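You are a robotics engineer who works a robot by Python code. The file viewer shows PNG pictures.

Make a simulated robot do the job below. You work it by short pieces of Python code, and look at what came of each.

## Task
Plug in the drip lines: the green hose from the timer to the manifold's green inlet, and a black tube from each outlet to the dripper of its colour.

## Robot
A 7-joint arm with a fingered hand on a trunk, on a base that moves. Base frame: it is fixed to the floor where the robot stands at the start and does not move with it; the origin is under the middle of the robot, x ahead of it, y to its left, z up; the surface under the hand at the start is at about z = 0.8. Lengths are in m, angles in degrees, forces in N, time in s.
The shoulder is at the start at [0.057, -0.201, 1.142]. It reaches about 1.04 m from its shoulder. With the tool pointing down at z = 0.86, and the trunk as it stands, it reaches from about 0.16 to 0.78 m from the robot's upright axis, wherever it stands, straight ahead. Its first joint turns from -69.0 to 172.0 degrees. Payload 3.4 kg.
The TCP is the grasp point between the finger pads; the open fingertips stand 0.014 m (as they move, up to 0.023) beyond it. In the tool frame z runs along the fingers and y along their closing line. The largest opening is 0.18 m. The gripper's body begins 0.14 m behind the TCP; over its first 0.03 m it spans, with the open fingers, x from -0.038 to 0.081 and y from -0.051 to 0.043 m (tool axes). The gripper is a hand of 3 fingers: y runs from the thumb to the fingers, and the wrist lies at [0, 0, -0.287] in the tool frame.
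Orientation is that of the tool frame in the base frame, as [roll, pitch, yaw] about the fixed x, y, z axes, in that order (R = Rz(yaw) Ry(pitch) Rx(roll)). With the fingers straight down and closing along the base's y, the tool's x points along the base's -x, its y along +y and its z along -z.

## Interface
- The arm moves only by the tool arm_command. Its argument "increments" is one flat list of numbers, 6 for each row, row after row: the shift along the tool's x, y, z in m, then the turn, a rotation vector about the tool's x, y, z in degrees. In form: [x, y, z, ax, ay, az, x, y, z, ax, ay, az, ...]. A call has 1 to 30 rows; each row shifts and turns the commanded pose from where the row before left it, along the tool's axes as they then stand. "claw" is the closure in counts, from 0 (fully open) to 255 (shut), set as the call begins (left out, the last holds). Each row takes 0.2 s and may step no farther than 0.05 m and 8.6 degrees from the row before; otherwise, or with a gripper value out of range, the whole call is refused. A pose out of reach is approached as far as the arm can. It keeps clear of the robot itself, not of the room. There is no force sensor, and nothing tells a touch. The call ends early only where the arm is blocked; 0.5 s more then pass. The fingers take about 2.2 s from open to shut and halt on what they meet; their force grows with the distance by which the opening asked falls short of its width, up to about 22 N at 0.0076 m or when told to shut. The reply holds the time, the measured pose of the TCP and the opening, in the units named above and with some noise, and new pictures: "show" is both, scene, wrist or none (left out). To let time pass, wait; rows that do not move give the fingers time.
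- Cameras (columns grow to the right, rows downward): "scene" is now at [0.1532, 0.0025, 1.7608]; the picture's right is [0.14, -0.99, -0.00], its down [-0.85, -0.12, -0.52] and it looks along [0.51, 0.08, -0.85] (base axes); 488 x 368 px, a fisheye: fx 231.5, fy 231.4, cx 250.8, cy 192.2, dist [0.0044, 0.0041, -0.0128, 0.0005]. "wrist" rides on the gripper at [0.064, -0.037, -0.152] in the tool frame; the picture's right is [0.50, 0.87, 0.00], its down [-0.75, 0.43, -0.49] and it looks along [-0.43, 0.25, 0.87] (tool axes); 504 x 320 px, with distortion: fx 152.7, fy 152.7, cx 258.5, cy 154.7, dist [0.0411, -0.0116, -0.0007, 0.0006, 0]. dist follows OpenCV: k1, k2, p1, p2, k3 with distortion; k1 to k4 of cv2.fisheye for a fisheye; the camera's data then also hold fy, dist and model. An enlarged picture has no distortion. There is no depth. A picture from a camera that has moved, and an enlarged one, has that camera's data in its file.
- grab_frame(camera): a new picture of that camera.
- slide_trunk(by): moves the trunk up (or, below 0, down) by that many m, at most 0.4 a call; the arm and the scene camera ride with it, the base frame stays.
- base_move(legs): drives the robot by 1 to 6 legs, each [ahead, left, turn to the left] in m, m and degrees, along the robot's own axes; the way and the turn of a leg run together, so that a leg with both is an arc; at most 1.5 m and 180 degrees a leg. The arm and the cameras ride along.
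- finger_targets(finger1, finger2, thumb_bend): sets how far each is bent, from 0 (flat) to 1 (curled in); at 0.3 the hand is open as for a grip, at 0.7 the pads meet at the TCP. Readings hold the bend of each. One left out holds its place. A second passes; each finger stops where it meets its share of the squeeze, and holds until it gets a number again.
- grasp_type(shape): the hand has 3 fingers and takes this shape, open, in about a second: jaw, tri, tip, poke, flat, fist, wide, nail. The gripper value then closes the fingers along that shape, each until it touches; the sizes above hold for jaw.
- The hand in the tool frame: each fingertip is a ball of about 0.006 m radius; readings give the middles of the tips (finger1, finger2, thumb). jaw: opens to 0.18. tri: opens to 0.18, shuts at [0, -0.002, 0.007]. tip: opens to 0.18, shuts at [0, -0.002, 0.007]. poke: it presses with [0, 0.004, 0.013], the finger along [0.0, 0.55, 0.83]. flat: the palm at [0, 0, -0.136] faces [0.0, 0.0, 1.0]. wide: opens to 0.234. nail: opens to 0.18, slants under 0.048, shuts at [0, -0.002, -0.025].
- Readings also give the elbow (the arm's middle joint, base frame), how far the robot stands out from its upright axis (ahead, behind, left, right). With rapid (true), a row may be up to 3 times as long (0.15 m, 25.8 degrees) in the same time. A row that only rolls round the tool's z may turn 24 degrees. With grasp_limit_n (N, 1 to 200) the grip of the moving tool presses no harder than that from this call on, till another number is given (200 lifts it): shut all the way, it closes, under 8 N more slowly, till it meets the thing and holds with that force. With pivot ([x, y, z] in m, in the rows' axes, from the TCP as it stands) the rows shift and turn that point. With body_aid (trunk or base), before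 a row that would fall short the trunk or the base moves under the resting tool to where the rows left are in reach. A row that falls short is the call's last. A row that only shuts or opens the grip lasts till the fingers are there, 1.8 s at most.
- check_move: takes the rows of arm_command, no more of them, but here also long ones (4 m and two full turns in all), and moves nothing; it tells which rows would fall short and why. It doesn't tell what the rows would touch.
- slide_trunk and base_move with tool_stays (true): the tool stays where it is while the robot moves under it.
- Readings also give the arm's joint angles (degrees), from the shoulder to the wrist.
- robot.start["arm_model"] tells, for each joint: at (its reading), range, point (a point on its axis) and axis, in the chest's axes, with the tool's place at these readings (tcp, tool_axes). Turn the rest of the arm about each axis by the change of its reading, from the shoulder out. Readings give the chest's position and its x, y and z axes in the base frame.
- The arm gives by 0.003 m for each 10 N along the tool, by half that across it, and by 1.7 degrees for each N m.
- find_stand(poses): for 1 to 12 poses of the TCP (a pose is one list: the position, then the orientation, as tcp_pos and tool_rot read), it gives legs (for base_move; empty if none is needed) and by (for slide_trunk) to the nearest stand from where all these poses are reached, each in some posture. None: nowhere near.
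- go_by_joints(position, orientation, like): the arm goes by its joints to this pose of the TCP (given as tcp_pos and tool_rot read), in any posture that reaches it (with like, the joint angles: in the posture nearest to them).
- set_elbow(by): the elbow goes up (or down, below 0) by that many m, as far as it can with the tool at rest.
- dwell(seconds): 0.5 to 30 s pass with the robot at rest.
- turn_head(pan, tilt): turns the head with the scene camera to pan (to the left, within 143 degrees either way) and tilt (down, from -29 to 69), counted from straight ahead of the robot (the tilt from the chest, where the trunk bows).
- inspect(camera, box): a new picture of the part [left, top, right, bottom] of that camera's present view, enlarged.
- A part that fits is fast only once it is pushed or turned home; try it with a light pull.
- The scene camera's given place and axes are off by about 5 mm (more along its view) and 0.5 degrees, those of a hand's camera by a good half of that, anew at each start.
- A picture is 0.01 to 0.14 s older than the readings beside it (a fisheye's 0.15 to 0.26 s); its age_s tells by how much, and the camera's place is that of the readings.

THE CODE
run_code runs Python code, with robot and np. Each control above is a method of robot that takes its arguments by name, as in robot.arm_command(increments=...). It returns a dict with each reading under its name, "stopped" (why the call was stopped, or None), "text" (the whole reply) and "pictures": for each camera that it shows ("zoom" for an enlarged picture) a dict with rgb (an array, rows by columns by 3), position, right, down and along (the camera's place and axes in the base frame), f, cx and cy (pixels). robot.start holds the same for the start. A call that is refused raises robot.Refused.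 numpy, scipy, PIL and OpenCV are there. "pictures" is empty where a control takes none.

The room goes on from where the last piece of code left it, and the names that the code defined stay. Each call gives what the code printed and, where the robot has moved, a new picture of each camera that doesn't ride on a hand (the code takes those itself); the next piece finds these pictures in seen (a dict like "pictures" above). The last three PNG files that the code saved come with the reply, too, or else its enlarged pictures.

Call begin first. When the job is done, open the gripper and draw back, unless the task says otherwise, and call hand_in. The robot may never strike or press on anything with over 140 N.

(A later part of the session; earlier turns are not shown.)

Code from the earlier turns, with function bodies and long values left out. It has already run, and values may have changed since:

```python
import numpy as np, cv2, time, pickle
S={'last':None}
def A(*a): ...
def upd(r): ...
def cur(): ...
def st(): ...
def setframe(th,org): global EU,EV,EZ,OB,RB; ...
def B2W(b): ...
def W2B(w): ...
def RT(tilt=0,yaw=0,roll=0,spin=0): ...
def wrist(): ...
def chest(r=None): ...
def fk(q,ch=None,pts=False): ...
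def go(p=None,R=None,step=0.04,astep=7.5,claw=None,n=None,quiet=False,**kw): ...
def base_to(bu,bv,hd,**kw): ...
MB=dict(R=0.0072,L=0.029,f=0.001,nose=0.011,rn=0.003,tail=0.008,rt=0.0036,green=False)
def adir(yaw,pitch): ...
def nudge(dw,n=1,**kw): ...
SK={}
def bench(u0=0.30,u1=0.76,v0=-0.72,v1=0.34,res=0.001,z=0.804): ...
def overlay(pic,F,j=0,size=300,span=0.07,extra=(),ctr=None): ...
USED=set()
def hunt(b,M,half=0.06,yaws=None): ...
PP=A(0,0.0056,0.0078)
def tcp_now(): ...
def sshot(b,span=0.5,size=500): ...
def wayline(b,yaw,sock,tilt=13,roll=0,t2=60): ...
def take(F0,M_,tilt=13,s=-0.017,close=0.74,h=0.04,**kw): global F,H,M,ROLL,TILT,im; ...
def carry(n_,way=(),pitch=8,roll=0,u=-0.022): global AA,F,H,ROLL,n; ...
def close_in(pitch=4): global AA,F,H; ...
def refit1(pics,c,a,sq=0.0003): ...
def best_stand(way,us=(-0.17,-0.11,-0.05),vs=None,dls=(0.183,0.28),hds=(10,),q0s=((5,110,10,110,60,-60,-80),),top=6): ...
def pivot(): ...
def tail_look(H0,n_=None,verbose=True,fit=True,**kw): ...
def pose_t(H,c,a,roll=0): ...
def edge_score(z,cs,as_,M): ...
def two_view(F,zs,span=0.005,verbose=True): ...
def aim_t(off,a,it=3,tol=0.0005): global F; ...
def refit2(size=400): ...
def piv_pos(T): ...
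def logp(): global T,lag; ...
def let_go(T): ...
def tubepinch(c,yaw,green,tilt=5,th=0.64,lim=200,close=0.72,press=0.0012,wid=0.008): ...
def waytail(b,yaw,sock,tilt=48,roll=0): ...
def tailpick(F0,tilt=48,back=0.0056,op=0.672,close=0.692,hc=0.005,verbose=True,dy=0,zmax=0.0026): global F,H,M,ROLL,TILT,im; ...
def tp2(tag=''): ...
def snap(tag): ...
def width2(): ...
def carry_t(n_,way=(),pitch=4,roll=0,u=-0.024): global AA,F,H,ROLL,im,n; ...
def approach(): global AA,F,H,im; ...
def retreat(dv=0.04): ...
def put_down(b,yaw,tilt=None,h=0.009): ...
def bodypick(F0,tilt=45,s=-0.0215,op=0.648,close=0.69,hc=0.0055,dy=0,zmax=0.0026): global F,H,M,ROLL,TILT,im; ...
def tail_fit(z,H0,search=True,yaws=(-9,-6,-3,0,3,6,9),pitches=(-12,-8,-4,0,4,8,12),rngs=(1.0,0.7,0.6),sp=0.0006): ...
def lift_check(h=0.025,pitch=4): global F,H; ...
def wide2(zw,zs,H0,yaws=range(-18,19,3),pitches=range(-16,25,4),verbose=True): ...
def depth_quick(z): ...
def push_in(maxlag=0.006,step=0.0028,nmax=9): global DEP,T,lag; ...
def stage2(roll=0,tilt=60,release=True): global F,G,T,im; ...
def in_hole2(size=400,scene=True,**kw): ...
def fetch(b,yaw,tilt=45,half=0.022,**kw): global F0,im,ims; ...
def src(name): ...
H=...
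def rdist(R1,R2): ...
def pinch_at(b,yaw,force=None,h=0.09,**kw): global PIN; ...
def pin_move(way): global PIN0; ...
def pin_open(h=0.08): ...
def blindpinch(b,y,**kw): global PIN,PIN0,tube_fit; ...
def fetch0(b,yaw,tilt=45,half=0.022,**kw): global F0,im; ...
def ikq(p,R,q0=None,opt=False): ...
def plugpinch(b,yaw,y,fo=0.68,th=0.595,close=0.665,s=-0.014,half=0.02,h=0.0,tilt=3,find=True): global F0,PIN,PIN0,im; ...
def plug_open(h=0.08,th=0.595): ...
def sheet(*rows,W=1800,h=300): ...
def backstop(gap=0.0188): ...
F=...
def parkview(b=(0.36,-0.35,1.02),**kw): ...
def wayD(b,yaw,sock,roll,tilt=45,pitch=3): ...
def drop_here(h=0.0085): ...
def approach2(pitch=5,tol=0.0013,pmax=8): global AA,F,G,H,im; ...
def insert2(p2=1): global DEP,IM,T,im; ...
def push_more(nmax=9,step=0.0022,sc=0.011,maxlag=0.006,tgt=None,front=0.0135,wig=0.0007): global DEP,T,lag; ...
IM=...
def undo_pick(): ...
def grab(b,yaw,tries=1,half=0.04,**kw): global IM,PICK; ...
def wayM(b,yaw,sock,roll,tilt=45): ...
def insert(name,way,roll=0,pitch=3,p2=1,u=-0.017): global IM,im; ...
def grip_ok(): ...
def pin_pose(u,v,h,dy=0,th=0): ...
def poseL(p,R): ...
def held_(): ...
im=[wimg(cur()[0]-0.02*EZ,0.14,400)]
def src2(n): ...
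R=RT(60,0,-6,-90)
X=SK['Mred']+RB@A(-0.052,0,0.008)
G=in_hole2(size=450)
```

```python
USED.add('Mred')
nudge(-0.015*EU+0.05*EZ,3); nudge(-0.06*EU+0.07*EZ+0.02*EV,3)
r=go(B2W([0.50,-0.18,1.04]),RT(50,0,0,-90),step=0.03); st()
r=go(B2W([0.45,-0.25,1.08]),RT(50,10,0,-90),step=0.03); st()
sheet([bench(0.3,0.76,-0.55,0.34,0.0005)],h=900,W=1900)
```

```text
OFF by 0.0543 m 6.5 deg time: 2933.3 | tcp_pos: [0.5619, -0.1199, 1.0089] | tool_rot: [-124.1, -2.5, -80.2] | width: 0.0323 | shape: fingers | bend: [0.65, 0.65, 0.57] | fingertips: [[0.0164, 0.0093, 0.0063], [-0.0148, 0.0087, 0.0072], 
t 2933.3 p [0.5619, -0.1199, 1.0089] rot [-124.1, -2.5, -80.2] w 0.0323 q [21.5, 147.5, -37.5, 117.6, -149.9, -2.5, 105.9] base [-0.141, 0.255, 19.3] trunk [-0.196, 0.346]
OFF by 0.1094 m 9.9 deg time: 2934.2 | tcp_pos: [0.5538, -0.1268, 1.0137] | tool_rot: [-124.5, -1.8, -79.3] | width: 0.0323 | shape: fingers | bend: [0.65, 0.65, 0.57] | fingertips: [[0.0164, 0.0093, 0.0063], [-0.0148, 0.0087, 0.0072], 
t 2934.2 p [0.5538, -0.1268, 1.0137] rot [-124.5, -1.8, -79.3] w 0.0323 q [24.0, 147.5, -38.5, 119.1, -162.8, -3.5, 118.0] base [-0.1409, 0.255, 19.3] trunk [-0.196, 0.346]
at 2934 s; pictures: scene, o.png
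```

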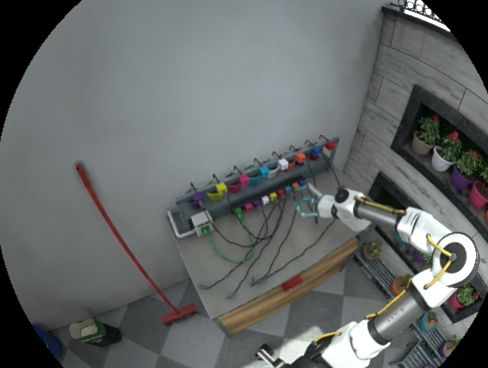

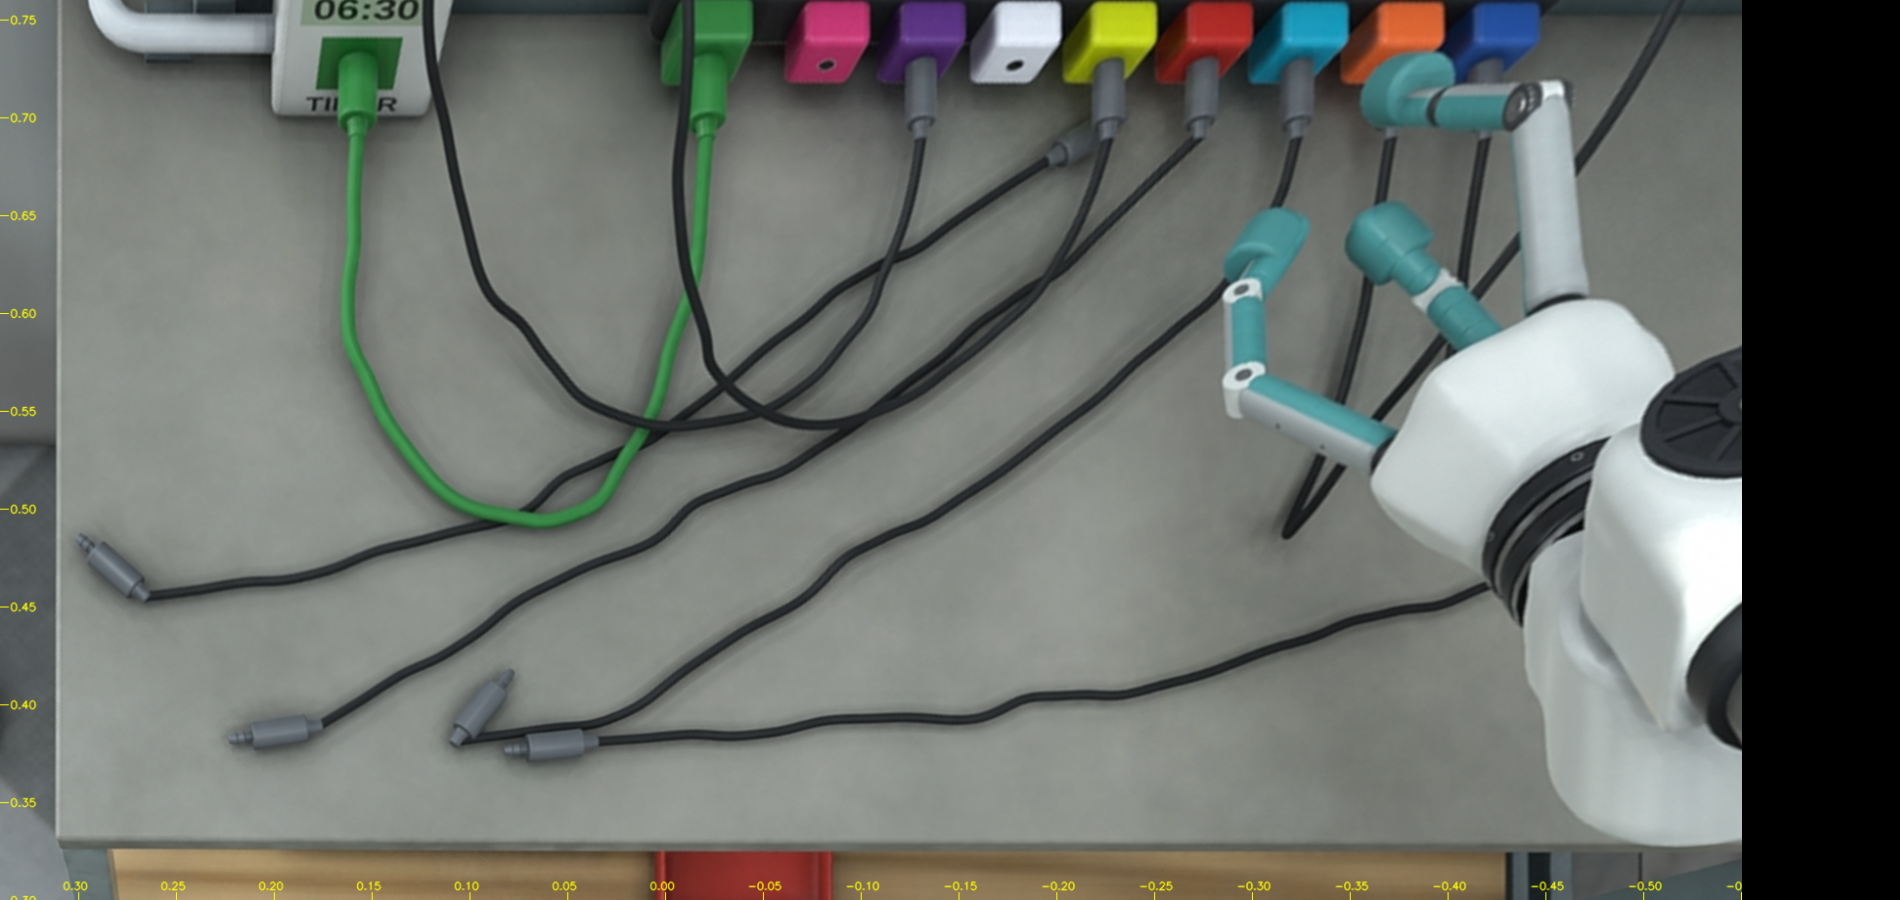

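```python
r=robot.set_elbow(by=-0.12); upd(r); st(); print(S['last']['elbow'])
r=go(cur()[0]-0.03*EU+0.02*EV,RT(35,0,0,-90),step=0.02,astep=4); st()
```

```text
t 2934.7 p [0.5539, -0.1269, 1.0137] rot [-124.5, -1.9, -79.3] w 0.0323 q [23.9, 147.5, -38.5, 119.1, -162.8, -3.4, 117.9] base [-0.1409, 0.255, 19.3] trunk [-0.196, 0.346]
[0.0276, -0.1327, 1.3981]
OFF by 0.0354 m 20.8 deg time: 2935.3 | tcp_pos: [0.5532, -0.1267, 1.0152] | tool_rot: [-124.4, -1.8, -78.9] | width: 0.0323 | shape: fingers | bend: [0.65, 0.65, 0.57] | fingertips: [[0.0164, 0.0093, 0.0063], [-0.0148, 0.0087, 0.0072], 
t 2935.3 p [0.5532, -0.1267, 1.0152] rot [-124.4, -1.8, -78.9] w 0.0323 q [24.2, 147.2, -38.7, 119.0, -163.1, -4.0, 117.6] base [-0.1409, 0.255, 19.3] trunk [-0.196, 0.346]
at 2935 s; pictures: scene
```

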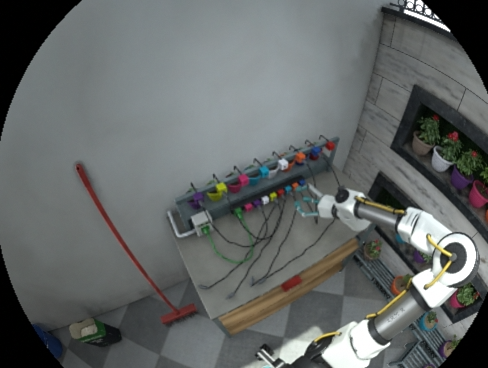

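```python
q0=np.array(S['last']['joint angles'],float)
o=fk(q0,chest()); print(type(o),len(o)); print(o[0],cur()[0])
for dq in ([0,0,0,0,0,15,0],[0,0,0,0,0,30,0],[0,-10,0,0,15,35,-15],[0,-20,10,0,40,45,-40],[-5,-30,25,0,60,55,-70]):
    o=fk(q0+dq,chest()); print(dq,W2B(o[0]).round(3),(RB.T@o[1][:,2]).round(2))
```

```text
<class 'tuple'> 2
[ 0.5495 -0.1223  1.018 ] [ 0.5532 -0.1267  1.0152]
[0, 0, 0, 0, 0, 15, 0] [ 0.538 -0.27   1.054] [ 0.87 -0.21 -0.44]
[0, 0, 0, 0, 0, 30, 0] [ 0.535 -0.33   1.099] [ 0.86 -0.42 -0.28]
[0, -10, 0, 0, 15, 35, -15] [ 0.523 -0.319  0.993] [ 0.79 -0.44 -0.43]
[0, -20, 10, 0, 40, 45, -40] [ 0.53  -0.229  0.936] [ 0.7  -0.37 -0.61]
[-5, -30, 25, 0, 60, 55, -70] [ 0.524 -0.102  0.905] [ 0.59 -0.17 -0.79]
at 2935 s; pictures: none, as the robot has not moved
```

```python
def jpath(dqs,test=False):
    q0=np.array(S['last']['joint angles'],float); ch=chest(); p0,R0=cur(); o0=fk(q0,ch)
    for dq in dqs:
        o=fk(q0+dq,ch); p=o[0]-o0[0]+p0; R=o[1]@o0[1].T@R0; print(dq,W2B(p).round(3),(RB.T@R[:,2]).round(2))
        if not test:
            r=go(p,R,step=0.02,astep=5); print('   ',r['ok'],S['last']['joint angles'])
            if not r['ok']: return False
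    return True
D=[[0,-1,0,5,2,15,-2],[0,-3,0,8,15,28,-15],[0,-8,3,8,40,38,-40],[0,-15,8,6,60,45,-60]]
jpath(D,True)
```

```text
[0, -1, 0, 5, 2, 15, -2] [ 0.523 -0.233  1.005] [ 0.85 -0.14 -0.51]
[0, -3, 0, 8, 15, 28, -15] [ 0.498 -0.254  0.979] [ 0.8  -0.31 -0.51]
[0, -8, 3, 8, 40, 38, -40] [ 0.466 -0.234  0.927] [ 0.65 -0.38 -0.65]
[0, -15, 8, 6, 60, 45, -60] [ 0.455 -0.174  0.89 ] [ 0.53 -0.29 -0.8 ]
at 2935 s; pictures: none, as the robot has not moved
```

```python
D=[[2,-1,0,5,2,15,-2],[5,-3,0,8,15,28,-15],[10,-8,5,8,40,38,-40],[12,-15,12,6,60,45,-60]]
jpath(D,True)
q0=np.array(S['last']['joint angles'],float)
zs=[fk(q0+d,chest())[0][2] for d in D]
if min(zs)>0.97: jpath(D); st()
```

```text
[2, -1, 0, 5, 2, 15, -2] [ 0.525 -0.232  1.02 ] [ 0.87 -0.14 -0.48]
[5, -3, 0, 8, 15, 28, -15] [ 0.506 -0.253  1.016] [ 0.84 -0.3  -0.45]
[10, -8, 5, 8, 40, 38, -40] [ 0.497 -0.219  1.01 ] [ 0.78 -0.35 -0.52]
[12, -15, 12, 6, 60, 45, -60] [ 0.502 -0.149  1.004] [ 0.73 -0.24 -0.64]
[2, -1, 0, 5, 2, 15, -2] [ 0.525 -0.232  1.02 ] [ 0.87 -0.14 -0.48]
    True [26.5, 145.8, -38.7, 122.8, -155.6, 10.1, 109.9]
[5, -3, 0, 8, 15, 28, -15] [ 0.506 -0.253  1.016] [ 0.84 -0.3  -0.45]
    True [29.1, 144.1, -38.7, 127.2, -149.4, 24.4, 104.2]
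[10, -8, 5, 8, 40, 38, -40] [ 0.497 -0.219  1.01 ] [ 0.78 -0.35 -0.52]
    True [26.2, 147.0, -32.9, 127.9, -130.2, 27.9, 92.3]
[12, -15, 12, 6, 60, 45, -60] [ 0.502 -0.149  1.004] [ 0.73 -0.24 -0.64]
    True [25.8, 146.0, -28.1, 125.0, -102.0, 25.7, 66.1]
t 2939.9 p [0.5187, -0.0709, 1.0035] rot [-130.2, -7.0, -93.5] w 0.0323 q [25.8, 146.0, -28.1, 125.0, -102.0, 25.7, 66.1] base [-0.141, 0.255, 19.3] trunk [-0.196, 0.346]
at 2940 s; pictures: scene
```

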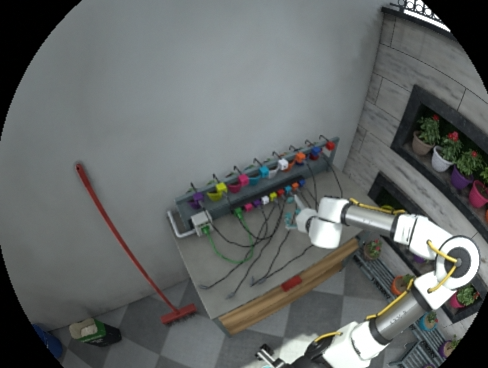

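```python
r=robot.set_elbow(by=-0.12); upd(r); st(); print(S['last']['elbow'])
wd=wayD((0.383,0.195),100,'Dred',-8); print(len(wd),[ (W2B(p).round(3)) for p,R in wd])
o=best_stand(wd[-1:],us=(-0.17,-0.11,-0.05),vs=(-0.12,-0.04,0.04,0.12),dls=(0.2,0.3),q0s=((8,80,9,103,-90,50,0),(0,110,0,100,-90,40,10)),top=10)
```

```text
t 2941.3 p [0.5187, -0.0712, 1.003] rot [-130.2, -6.9, -93.2] w 0.0323 q [42.0, 125.8, -27.2, 125.3, -105.3, 48.2, 55.4] base [-0.141, 0.2551, 19.3] trunk [-0.196, 0.346]
[0.0211, -0.2421, 1.2872]
6 [array([0.383, 0.195, 0.87 ]), array([0.383, 0.195, 0.822]), array([ 0.501, -0.177,  0.94 ]), array([ 0.609, -0.548,  1.044]), array([ 0.675, -0.548,  1.044]), array([ 0.657, -0.549,  1.043])]
Traceback (most recent call last):
  File "code414", line 3, in <module>
    o=best_stand(wd[-1:],us=(-0.17,-0.11,-0.05),vs=(-0.12,-0.04,0.04,0.12),dls=(0.2,0.3),q0s=((8,80,9,103,-90,50,0),(0,110,0,100,-90,40,10)),top=10)
  File "code191", line 15, in best_stand
    for o in out[:top]: print(round(o[0]),o[1:5],'elbow v %.2f'%o[6],o[5][0].round(),o[5][1].round(),o[5][4].round())
                                                                                     ~~~~^^^
IndexError: list index out of range
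at 2941 s; pictures: scene
```

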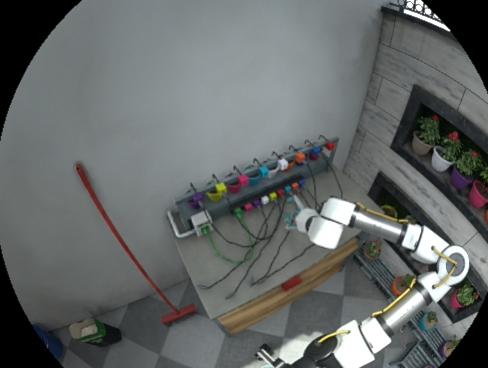

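```python
w2=[(B2W([0.55,-0.42,1.12]),RT(48,-10,-5,-90)),wd[3],wd[3],wd[4],wd[4],wd[5]]
o=best_stand(w2,us=(-0.17,-0.11,-0.05),vs=(-0.12,-0.04,0.04,0.12),dls=(0.2,0.3),q0s=((8,80,9,103,-90,50,0),(0,110,0,100,-90,40,10)),top=14)
print()
w1=[wd[0],wd[1],(B2W([0.33,0.06,0.87]),RT(48,90,0,-90)),(B2W([0.40,0.02,1.0]),RT(48,45,0,-90)),(B2W([0.49,-0.03,1.11]),RT(48,5,0,-90)),(B2W([0.49,-0.03,1.11]),RT(48,5,0,-90))]
o=best_stand(w1,us=(-0.23,-0.17,-0.11),vs=(0.36,0.41,0.46),dls=(0.2,0.3),q0s=((8,80,9,103,-71,59,-40),(0,110,0,100,-60,40,-40)),top=10)
```

```text
43 (-0.11, 0.12, 10, 0.3) elbow v -0.45 [ 42. 103. -28.  95. -99.  56.  21.] [ 44.  91. -38.  63. -80.  46. -25.] [  64.   72.  -31.   45. -105.   61.  -31.]
40 (-0.11, 0.04, 10, 0.3) elbow v -0.53 [  24.  102.   -8.  104. -106.   62.   35.] [ 32.  94. -27.  77. -89.  44.  -7.] [  52.   71.  -18.   62. -114.   65.  -15.]
39 (-0.11, 0.12, 10, 0.2) elbow v -0.44 [ 56. 108. -22.  93. -92.  67.  15.] [ 62.  97. -36.  66. -81.  58. -24.] [  78.   75.  -21.   51. -112.   76.  -29.]
38 (-0.11, 0.04, 10, 0.3) elbow v -0.53 [   4.   86.   25.  104. -116.   77.   28.] [   8.   78.   18.   78. -108.   61.  -10.] [  50.   69.  -12.   63. -117.   68.  -16.]
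38 (-0.11, 0.04, 10, 0.2) elbow v -0.52 [ 43. 108.  -8. 102. -95.  70.  28.] [ 57. 101. -34.  81. -86.  55.  -9.] [  67.   76.  -16.   67. -113.   77.  -15.]
37 (-0.05, 0.12, 10, 0.3) elbow v -0.46 [ 61. 110. -47. 104. -97.  55.  22.] [ 64. 102. -65.  75. -73.  40. -24.] [ 67.  87. -54.  60. -86.  53. -24.]
34 (-0.11, -0.04, 10, 0.3) elbow v -0.61 [  -1.  108.   16.  110. -108.   63.   50.] [   7.   87.    9.   89. -108.   55.    8.] [  47.   66.  -10.   75. -124.   73.   -5.]
34 (-0.11, -0.04, 10, 0.3) elbow v -0.60 [  -1.  108.   16.  110. -108.   63.   50.] [   8.   86.    8.   89. -108.   56.    8.] [  47.   66.  -10.   75. -124.   73.   -5.]
34 (-0.05, 0.12, 10, 0.2) elbow v -0.45 [ 74. 113. -37. 101. -90.  69.  14.] [ 80. 106. -57.  76. -77.  56. -23.] [ 79.  91. -43.  63. -92.  67. -24.]
34 (-0.05, 0.04, 10, 0.2) elbow v -0.52 [ 65. 112. -25. 110. -93.  72.  28.] [ 74. 109. -52.  90. -83.  53.  -8.] [ 70.  94. -37.  78. -95.  66.  -9.]
33 (-0.17, 0.04, 10, 0.2) elbow v -0.51 [ 16. 107.  15.  93. -96.  67.  27.] [  4. 100.  16.  70. -83.  53. -11.] [-23. 114.  23.  53. -59.  46. -21.]
33 (-0.17, 0.04, 10, 0.2) elbow v -0.51 [ 17. 108.  13.  93. -95.  66.  27.] [  5. 100.  14.  70. -83.  52. -11.] [-23. 114.  23.  53. -59.  46. -21.]
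32 (-0.17, -0.04, 10, 0.2) elbow v -0.59 [  5. 113.  26.  99. -97.  68.  39.] [  1. 100.  22.  81. -92.  55.   4.] [-20. 115.  27.  65. -73.  47.  -4.]
32 (-0.17, -0.04, 10, 0.2) elbow v -0.59 [  5. 113.  25.  99. -97.  68.  39.] [  1. 100.  22.  81. -92.  55.   4.] [-20. 115.  27.  65. -73.  47.  -4.]

37 (-0.23, 0.36, 10, 0.3) elbow v -0.21 [ 65.  61. -72.  68. -53.  78. -94.] [ 62.  59. -73.  65. -53.  75. -98.] [  64.   82.  -38.   94. -104.   66.   15.]
34 (-0.23, 0.41, 10, 0.3) elbow v -0.16 [  66.   64.  -74.   64.  -51.   81. -100.] [  62.   62.  -75.   61.  -50.   79. -104.] [ 59.  86. -36.  89. -98.  62.   7.]
30 (-0.23, 0.41, 10, 0.2) elbow v -0.16 [ 77.  73. -68.  78. -51.  85. -89.] [ 73.  73. -70.  77. -51.  81. -93.] [ 25.  99.  10.  89. -86.  66.   6.]
29 (-0.23, 0.46, 10, 0.3) elbow v -0.11 [  67.   65.  -76.   58.  -49.   85. -106.] [  64.   63.  -77.   55.  -48.   83. -110.] [ 60.  88. -39.  83. -92.  59.  -2.]
25 (-0.23, 0.46, 10, 0.2) elbow v -0.11 [ 79.  75. -70.  73. -50.  90. -95.] [ 74.  75. -72.  72. -49.  86. -99.] [ 56.  87.  -8.  83. -96.  78.  -2.]
25 (-0.23, 0.36, 10, 0.2) elbow v -0.21 [ 77.  70. -68.  82. -53.  82. -83.] [ 73.  70. -69.  82. -53.  78. -88.] [  65.   75.   -8.   95. -109.   90.   11.]
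25 (-0.23, 0.41, 10, 0.2) elbow v -0.15 [ -34.  116.   15.   84.  -16.   69. -111.] [ -41.  116.   16.   84.  -15.   65. -116.] [ -9.  93.  51.  89. -92.  73.   6.]
23 (-0.23, 0.36, 10, 0.2) elbow v -0.20 [ -36.  118.   19.   89.  -16.   63. -108.] [ -43.  119.   20.   88.  -14.   60. -112.] [ -7.  96.  47.  95. -93.  71.  14.]
21 (-0.17, 0.36, 10, 0.2) elbow v -0.20 [ -26.  110.   13.   99.  -26.   61. -101.] [ -33.  110.   14.   99.  -24.   57. -106.] [-14.  88.  63. 104. -97.  81.  16.]
21 (-0.23, 0.46, 10, 0.2) elbow v -0.10 [ -33.  114.   12.   78.  -16.   75. -115.] [ -40.  114.   13.   78.  -14.   71. -119.] [ -7.  91.  51.  83. -91.  74.  -2.]
at 2941 s; pictures: none, as the robot has not moved
```

```python
r=go(B2W([0.50,-0.08,1.0]),RT(35,30,0,-90),step=0.03); st()
base_to(-0.17,0.40,10); st()
r=go(B2W([0.40,0.15,0.93]),RT(40,95,0,-90),step=0.03); st(); print(S['last']['elbow'])
F_=hunt((0.383,0.195),MB,0.025,range(80,125,5))
sheet([wrist()['rgb'],F_['img']],h=400)
```

```text
t 2943.1 p [0.507, -0.0015, 1.0014] rot [-145.2, 0.1, -51.2] w 0.0323 q [50.9, 110.6, -32.4, 106.2, -63.0, 60.4, -17.1] base [-0.1409, 0.255, 19.3] trunk [-0.196, 0.346]
base [-0.1736  0.3977 10.23  ]
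t 2946.8 p [0.4234, 0.0986, 0.9982] rot [-145.1, 0.3, -51.5] w 0.0323 q [51.6, 110.5, -34.0, 105.2, -62.4, 60.1, -18.5] base [-0.2273, 0.3618, 19.1] trunk [-0.197, 0.345]
OFF by 0.0120 m 0.4 deg 
t 2949.9 p [0.3694, 0.2213, 0.9323] rot [-140.2, 0.2, 13.6] w 0.0323 q [59.0, 78.6, -35.4, 90.7, -59.3, 91.8, -72.0] base [-0.23, 0.3682, 19.5] trunk [-0.197, 0.345]
[0.1133, -0.1225, 1.0457]
hunt [0.382 0.232 0.809] 120 0.22
at 2950 s; pictures: scene, o.png
```

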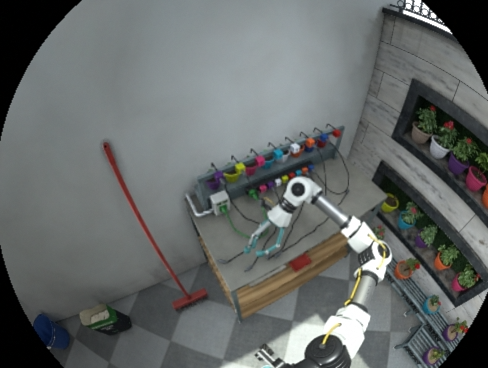

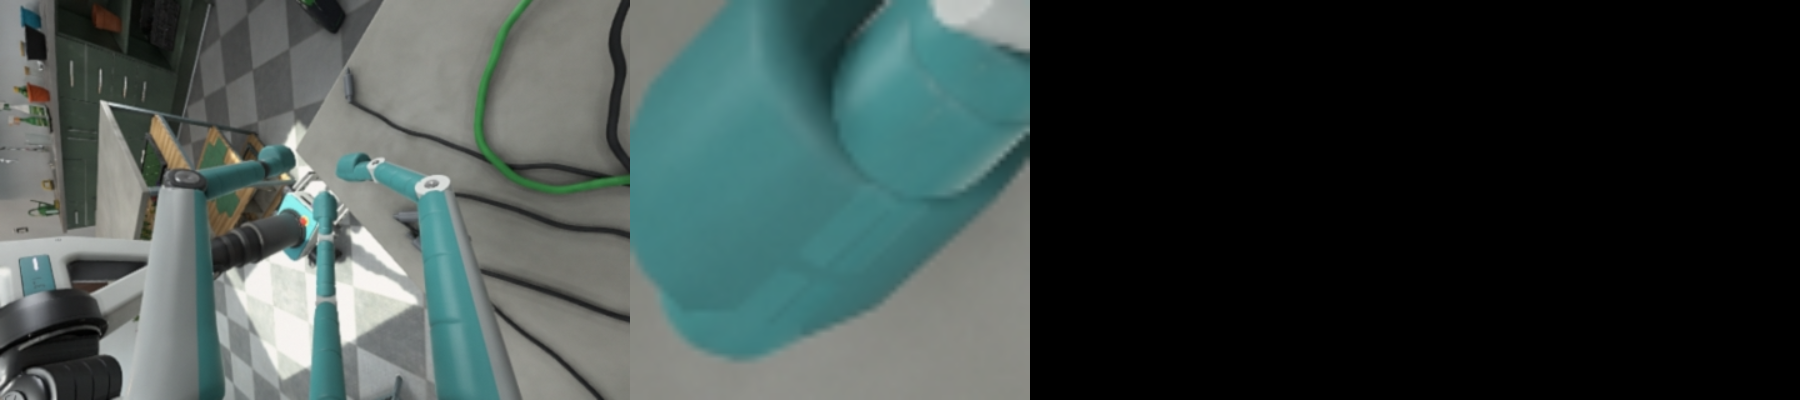

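```python
r=robot.set_elbow(by=0.05); upd(r); st()
ok=grab((0.383,0.195),100,tries=2,tilt=45,s=-0.021,th=0.56,half=0.025); print(ok); st(); sheet(IM)
```

```text
t 2951.7 p [0.3696, 0.221, 0.9321] rot [-140.1, 0.2, 13.7] w 0.0323 q [91.8, 82.9, -76.6, 91.0, -52.6, 85.1, -76.7] base [-0.23, 0.368, 19.5] trunk [-0.197, 0.345]
hunt [0.385 0.211 0.809] 100 1.68
bodypick err mm: s -0.4 y 0.7 z 1.7 [65] plug z 6.9 [[0.0172, 0.008, 0.0068], [-0.0172, 0.0076, 0.007]]
   now s -0.8 y 1.0 z 3.8 [[0.0167, 0.0091, 0.006], [-0.0168, 0.0099, 0.0074]]
   now s -0.5 y 0.5 z -0.5 [[0.0163, 0.0078, 0.0077], [-0.0166, 0.008, 0.0057]]
a [ 14.7   7.4   5.4 -13.6   8.3   4.2  -0.4 -36.8   6.8] [0.66, 0.66, 0.56]
b z 816.4 [ 10.6   7.8   5.7 -11.5   7.9   5.9  -0.4 -36.8   6.8] [0.67, 0.67, 0.56]
2964.9  ang [93.5  5.2] inhand [-6.1 44.1] e [-12.3  -1.7  -1. ] [23] rms 0.99 sc 0.90 piv [0.  7.6 9.2]
width 36.8 [ 18.4   8.2   9.4 -18.4   7.    8.9  -0.4 -36.8   6.8] [0.64, 0.64, 0.56]
bad grip
hunt [0.39  0.215 0.809] 99 1.77
bodypick err mm: s 0.6 y -0.4 z 1.7 [69] plug z 6.4 [[0.0167, 0.0093, 0.0066], [-0.0182, 0.0084, 0.0073]]
   now s 0.4 y 0.2 z 2.8 [[0.0168, 0.0094, 0.0064], [-0.0182, 0.0084, 0.0073]]
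   now s 1.1 y -0.4 z 0.5 [[0.0176, 0.0074, 0.0059], [-0.017, 0.0087, 0.0058]]
a [ 12.1   6.3   8.1 -11.8   6.1   7.5  -0.4 -36.8   6.8] [0.67, 0.67, 0.56]
b z 818.3 [ 11.    5.7   7.8 -11.4   4.3   7.1  -0.4 -36.8   6.8] [0.67, 0.67, 0.56]
2980.3  ang [97.4 -1.8] inhand [ 0.7 50.7] e [-5.4 -1.1  0.1] [51] rms 0.68 sc 1.80 piv [-0.5 11.8  9.2]
width 21.2 [ 10.1  11.9   9.4 -11.1  11.8   9.   -0.4 -36.8   6.8] [0.66, 0.65, 0.56]
True
t 2980.3 p [0.3595, 0.2498, 0.8249] rot [-131.2, 0.1, 15.7] w 0.0356 q [79.3, 83.3, -82.6, 91.9, -42.5, 71.1, -93.1] base [-0.2299, 0.3679, 19.5] trunk [-0.196, 0.346]
at 2980 s; pictures: scene, o.png
```

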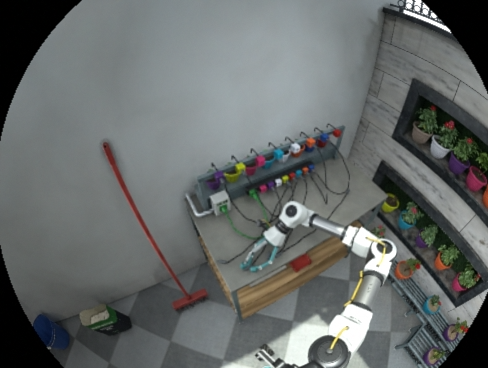

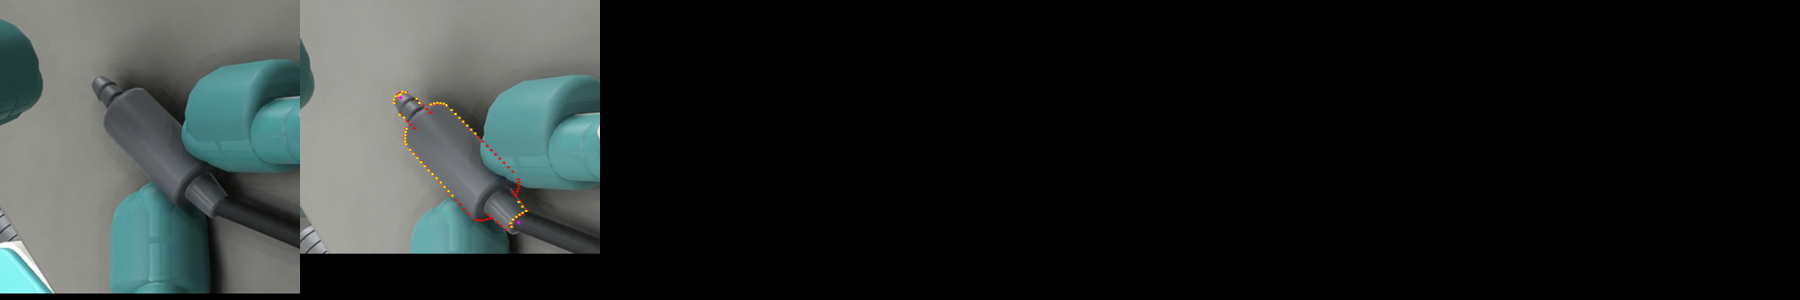

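```python
def step_to(b,yw,pt,rl,look=True):
    global F,H
    p,R=pose_t(H,B2W(b),adir(yw,pt),rl); r=go(p,R,step=0.025,astep=8.5)
    if look:
        F=tail_look(H); IM.append(overlay(F['pics'][0],F,size=300,span=0.07))
        if F['sc']>0.9 and F['n'][0]>=24: H=F['H']
    tp2('%s w %.1f'%(r['ok'],width2()*1000)); print('   q',S['last']['joint angles'])
    return r['ok'] and (not look or (F['sc']>0.9 and F['n'][0]>=20))
IM=[]
ok=step_to([0.36,0.12,0.85],95,3,0) and step_to([0.36,0.07,0.89],75,4,0)
sheet(IM,[bench()],h=400)
```

```text
2981.8  ang [94.5  3.5] inhand [ 0.1 50.3] e [-4.8 -0.5 -0.8] [42] rms 0.52 sc 1.67 piv [-0.5 11.8  9.2]
True w 21.2 [ 10.1  11.9   9.4 -11.1  11.8   9.   -0.4 -36.8   6.8] [0.66, 0.65, 0.56]
   q [76.4, 93.3, -81.4, 87.8, -33.4, 80.3, -102.9]
2983.1  ang [74.9  4.6] inhand [ 0.4 50. ] e [-4.9 -0.6 -0.1] [41] rms 0.55 sc 1.81 piv [-0.4 12.4  9.3]
True w 21.0 [ 10.1  11.9   9.4 -10.9  13.    9.1  -0.4 -36.8   6.8] [0.66, 0.65, 0.56]
   q [79.4, 107.9, -85.2, 96.8, -27.7, 68.7, -96.2]
at 2983 s; pictures: scene, o.png
```

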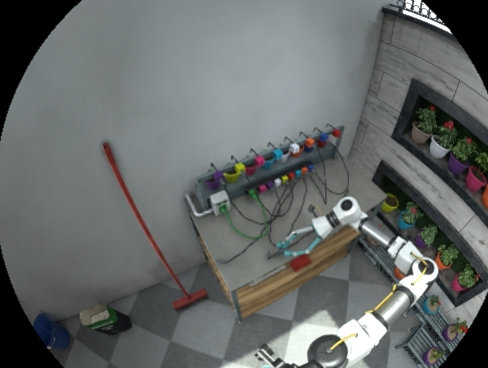

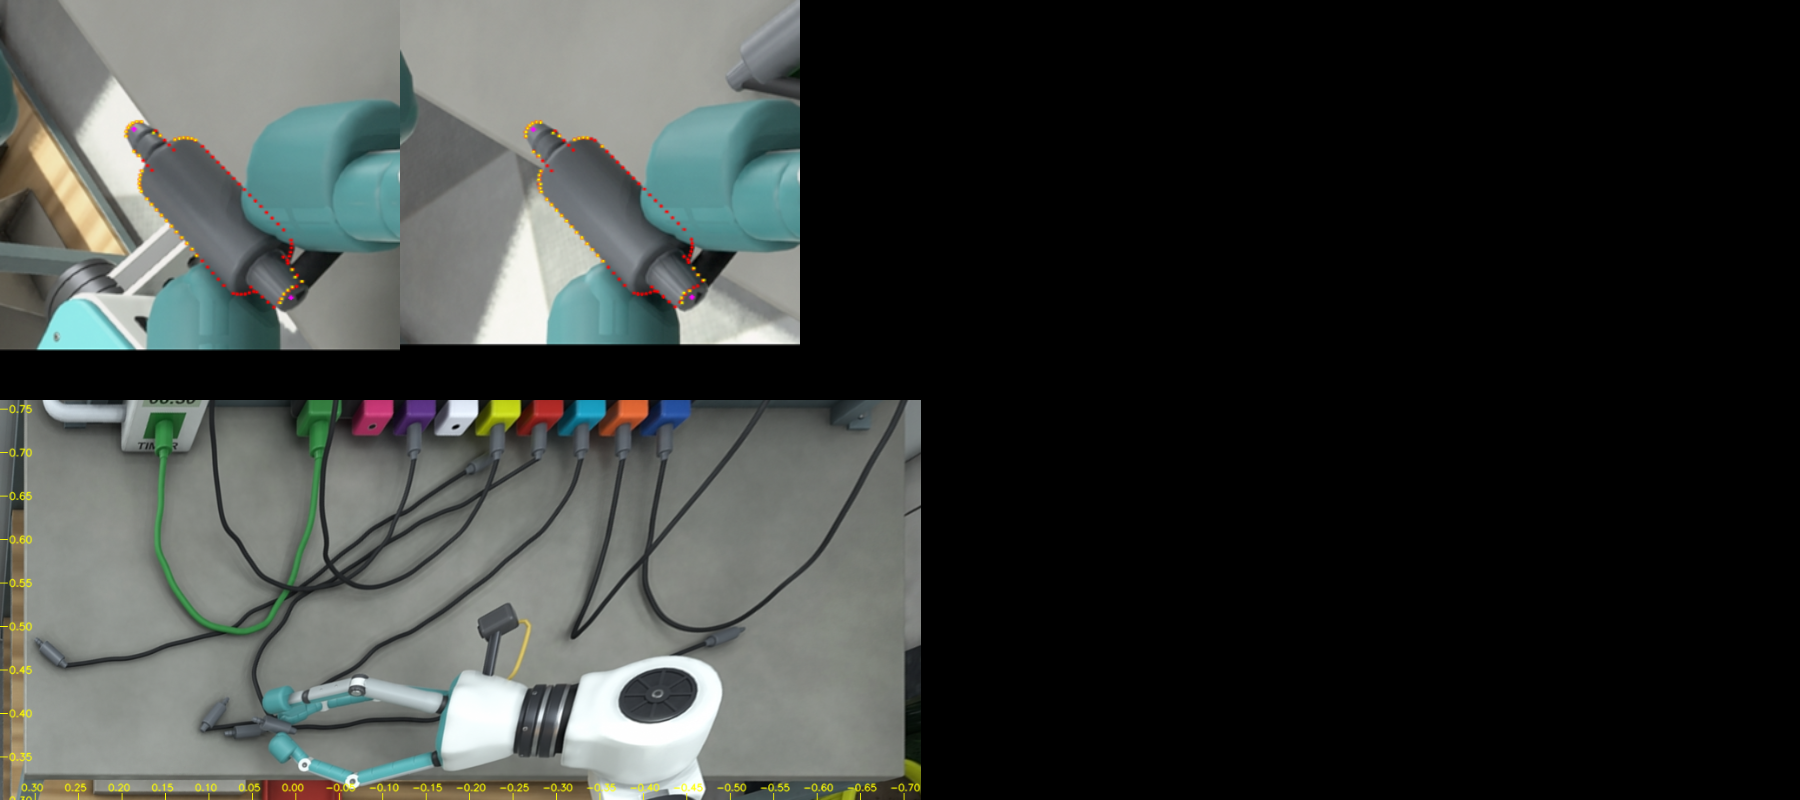

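```python
IM=[]
ok=step_to([0.29,0.055,0.89],80,4,0) and step_to([0.23,0.02,0.91],80,4,0)
sheet(IM,[bench(0.15,0.76)],h=450)
```

```text
2984.2  ang [80.   5.1] inhand [ 0.2 49.1] e [-4.7 -0.5 -0.5] [39] rms 0.67 sc 1.69 piv [-0.4 12.4  9.3]
True w 21.0 [ 10.1  11.9   9.4 -10.9  13.    9.1  -0.4 -36.8   6.8] [0.66, 0.65, 0.56]
   q [78.9, 114.8, -87.5, 100.5, -27.4, 74.3, -102.9]
2985.5  ang [81.1  3.5] inhand [ 1.  49.4] e [-4.8 -0.6 -0.6] [28] rms 0.32 sc 1.12 piv [-0.4 12.4  9.3]
True w 21.0 [ 10.1  11.9   9.4 -10.9  13.    9.1  -0.4 -36.8   6.8] [0.66, 0.65, 0.56]
   q [79.9, 122.9, -87.9, 100.9, -28.0, 81.6, -106.0]
at 2987 s; pictures: scene, o.png
```

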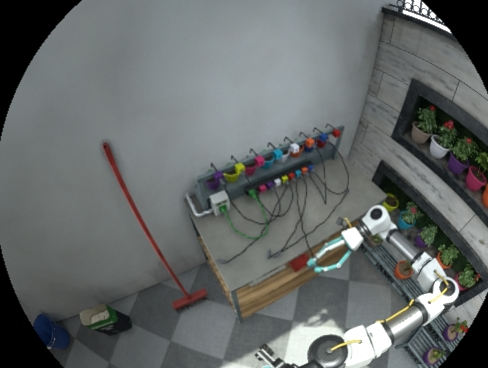

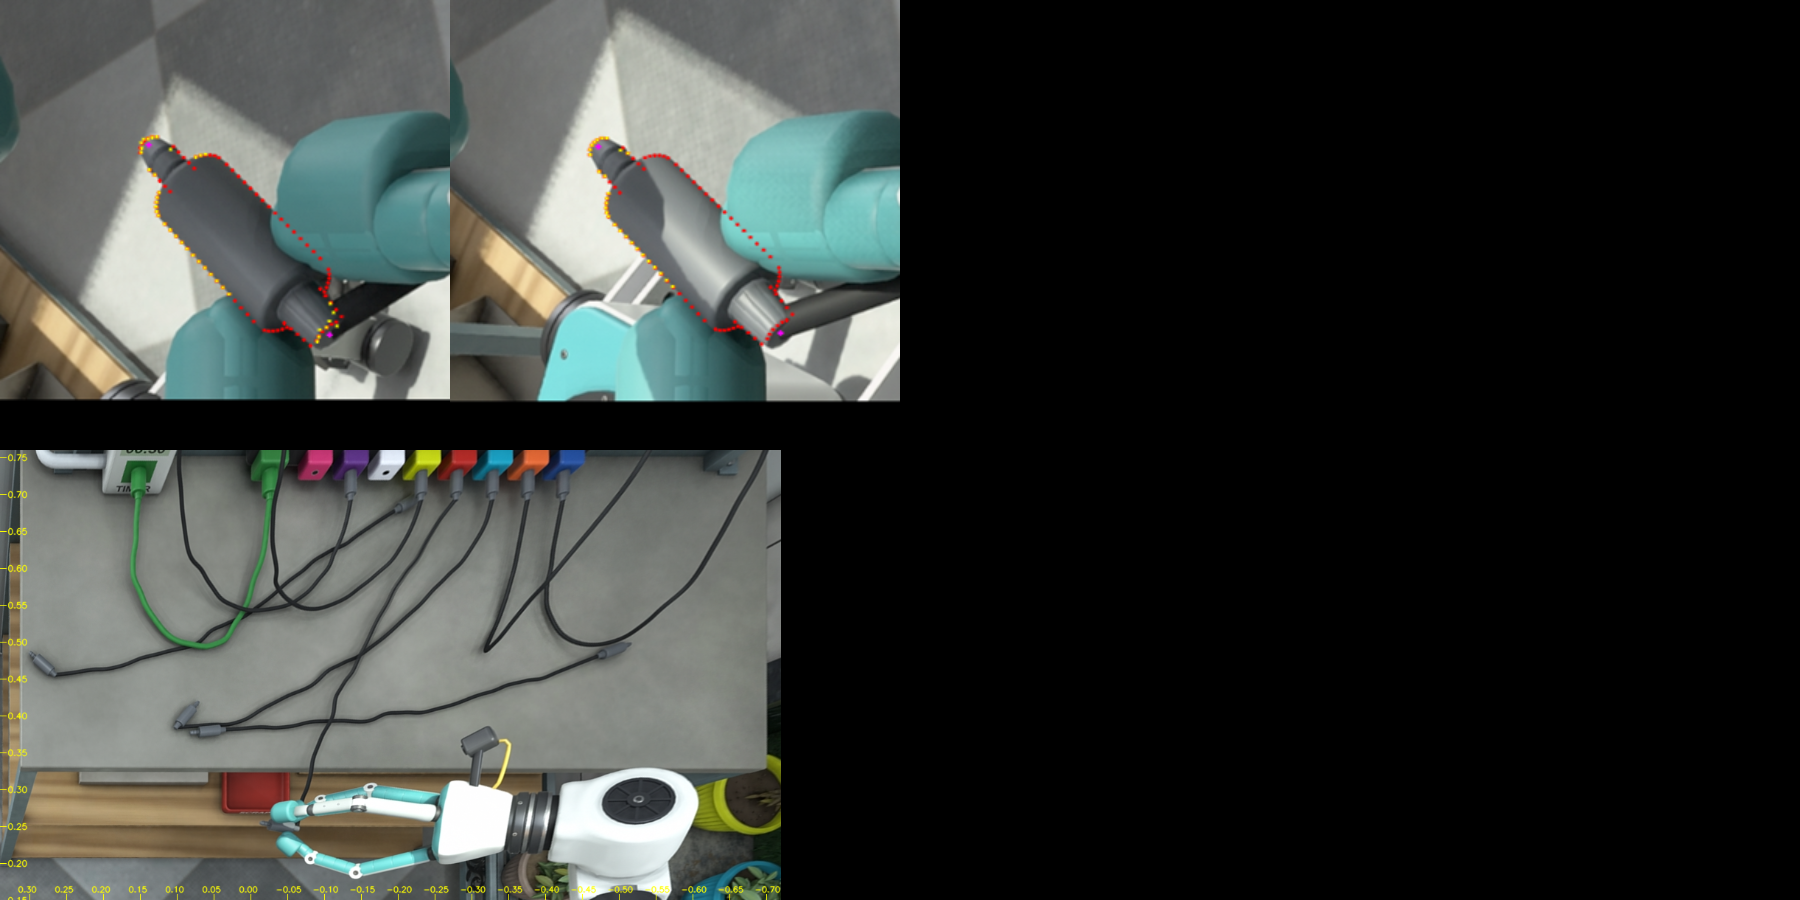

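```python
IM=[]
ok=step_to([0.27,-0.01,1.0],72,6,0) and step_to([0.35,-0.04,1.09],55,8,0) and step_to([0.43,-0.07,1.12],30,8,0)
sheet(IM,[sshot((0.52,-0.2,0.95),0.5,600),wrist()['rgb']],h=450)
```

```text
2988.7  ang [71.1  7.1] inhand [ 0.2 48.6] e [-4.6 -0.2 -1.3] [43] rms 0.68 sc 1.51 piv [-0.4 12.4  9.3]
True w 21.0 [ 10.1  11.9   9.4 -10.9  13.    9.1  -0.4 -36.8   6.8] [0.66, 0.65, 0.56]
   q [78.4, 123.4, -76.7, 95.3, -22.5, 84.0, -94.7]
2990.6  ang [55.5  7.5] inhand [ 0.8 49.1] e [-5.3 -0.9 -0.1] [48] rms 0.58 sc 1.89 piv [-0.4 12.4  9.3]
True w 21.0 [ 10.1  11.9   9.4 -10.9  13.    9.1  -0.4 -36.8   6.8] [0.66, 0.65, 0.56]
   q [72.7, 121.5, -61.7, 90.0, -21.3, 76.4, -77.3]
2992.0  ang [30.8  7.3] inhand [ 1.1 49.7] e [-4.9 -0.7 -0.7] [51] rms 1.00 sc 2.06 piv [-0.4 12.4  9.3]
True w 21.0 [ 10.1  11.9   9.4 -10.9  13.    9.1  -0.4 -36.8   6.8] [0.66, 0.65, 0.56]
   q [65.5, 126.0, -54.8, 96.7, -25.2, 52.8, -56.7]
at 2992 s; pictures: scene, o.png
```

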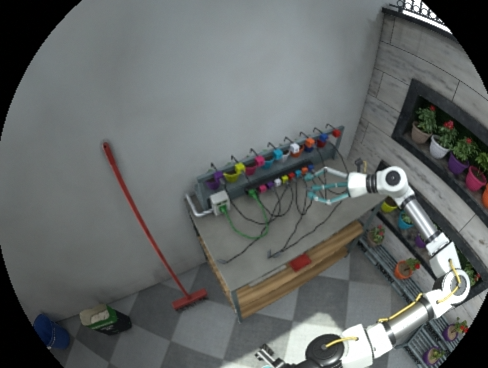

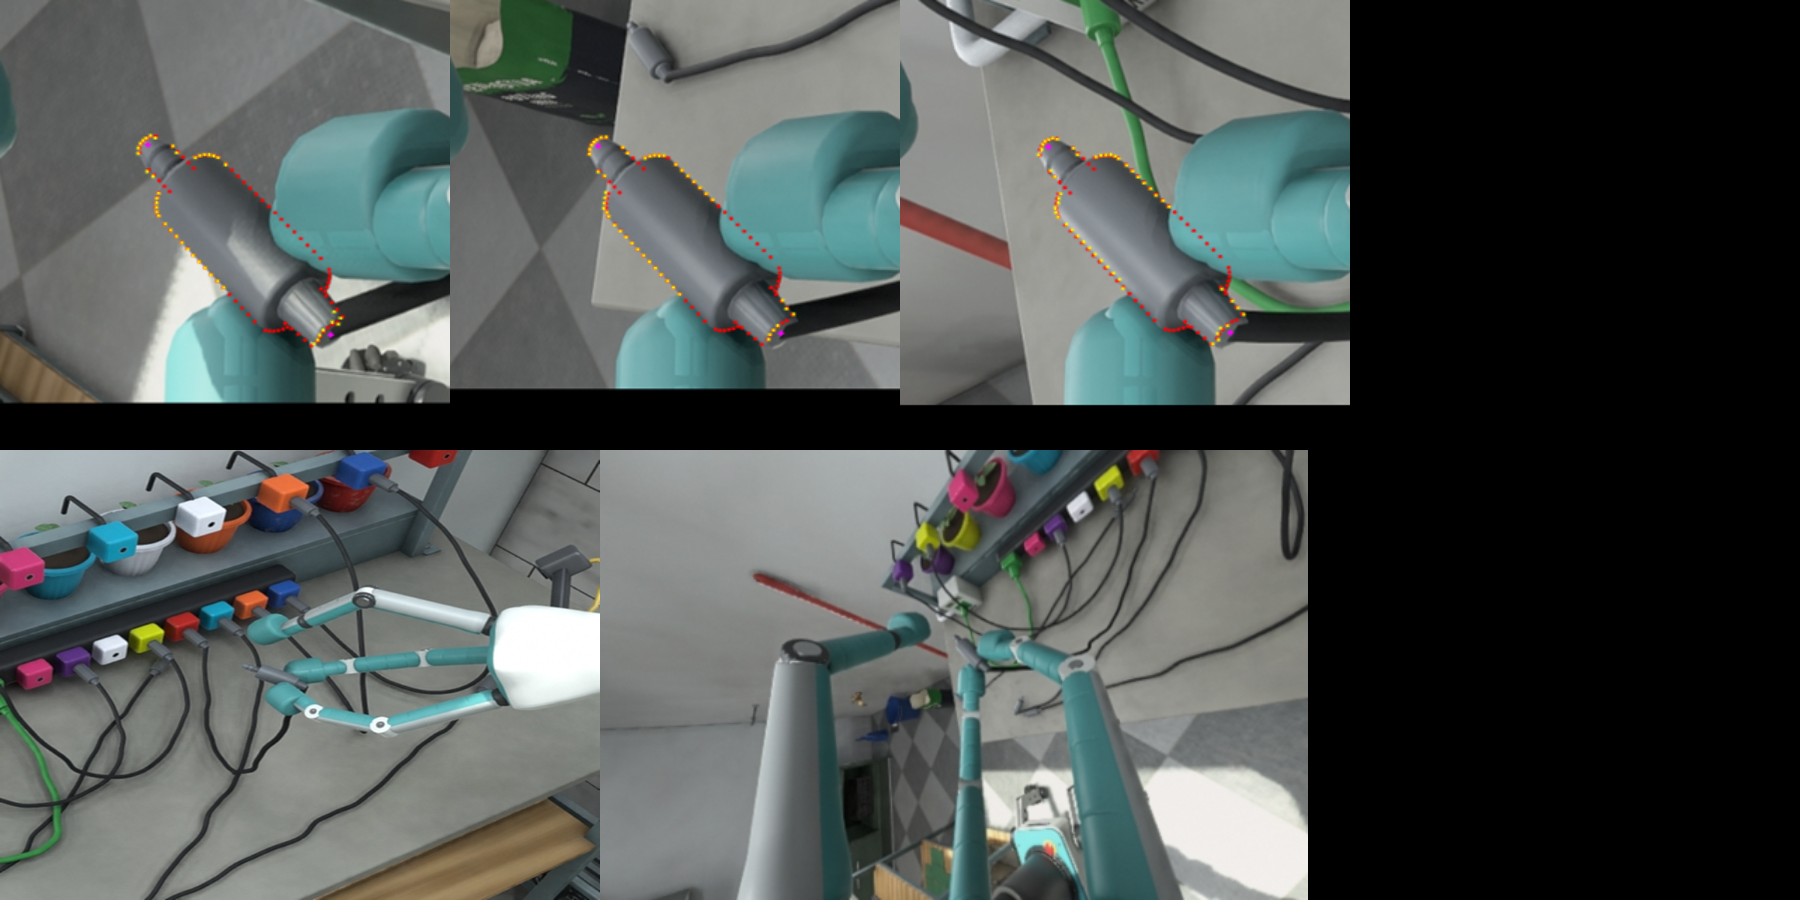

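```python
IM=[]
ok=step_to([0.48,-0.08,1.15],5,8,0)
if ok:
    base_to(-0.14,0.21,10); robot.dwell(seconds=1.0); upd(robot.dwell(seconds=0.5)); st(); print(W2B(cur()[0]))
sheet(IM,[sshot((0.55,-0.3,0.97),0.5,600),wrist()['rgb']],h=450)
```

```text
2994.1  ang [4.9 8.7] inhand [ 1.4 48.9] e [-5.4 -1.  -0.1] [47] rms 0.77 sc 1.48 piv [-0.4 12.4  9.3]
True w 21.0 [ 10.1  11.9   9.4 -10.9  13.    9.1  -0.4 -36.8   6.8] [0.66, 0.65, 0.56]
   q [46.1, 139.7, -44.3, 107.3, -28.8, 26.1, -27.5]
base [-0.1423  0.2047  9.83  ]
t 2999.4 p [0.5185, -0.1964, 1.1637] rot [-122.6, 0.2, -77.8] w 0.0358 q [46.1, 139.7, -44.3, 107.2, -28.8, 26.1, -27.5] base [-0.1724, 0.1808, 18.7] trunk [-0.197, 0.346]
[ 0.482  -0.274   1.1637]
at 2999 s; pictures: scene, o.png
```

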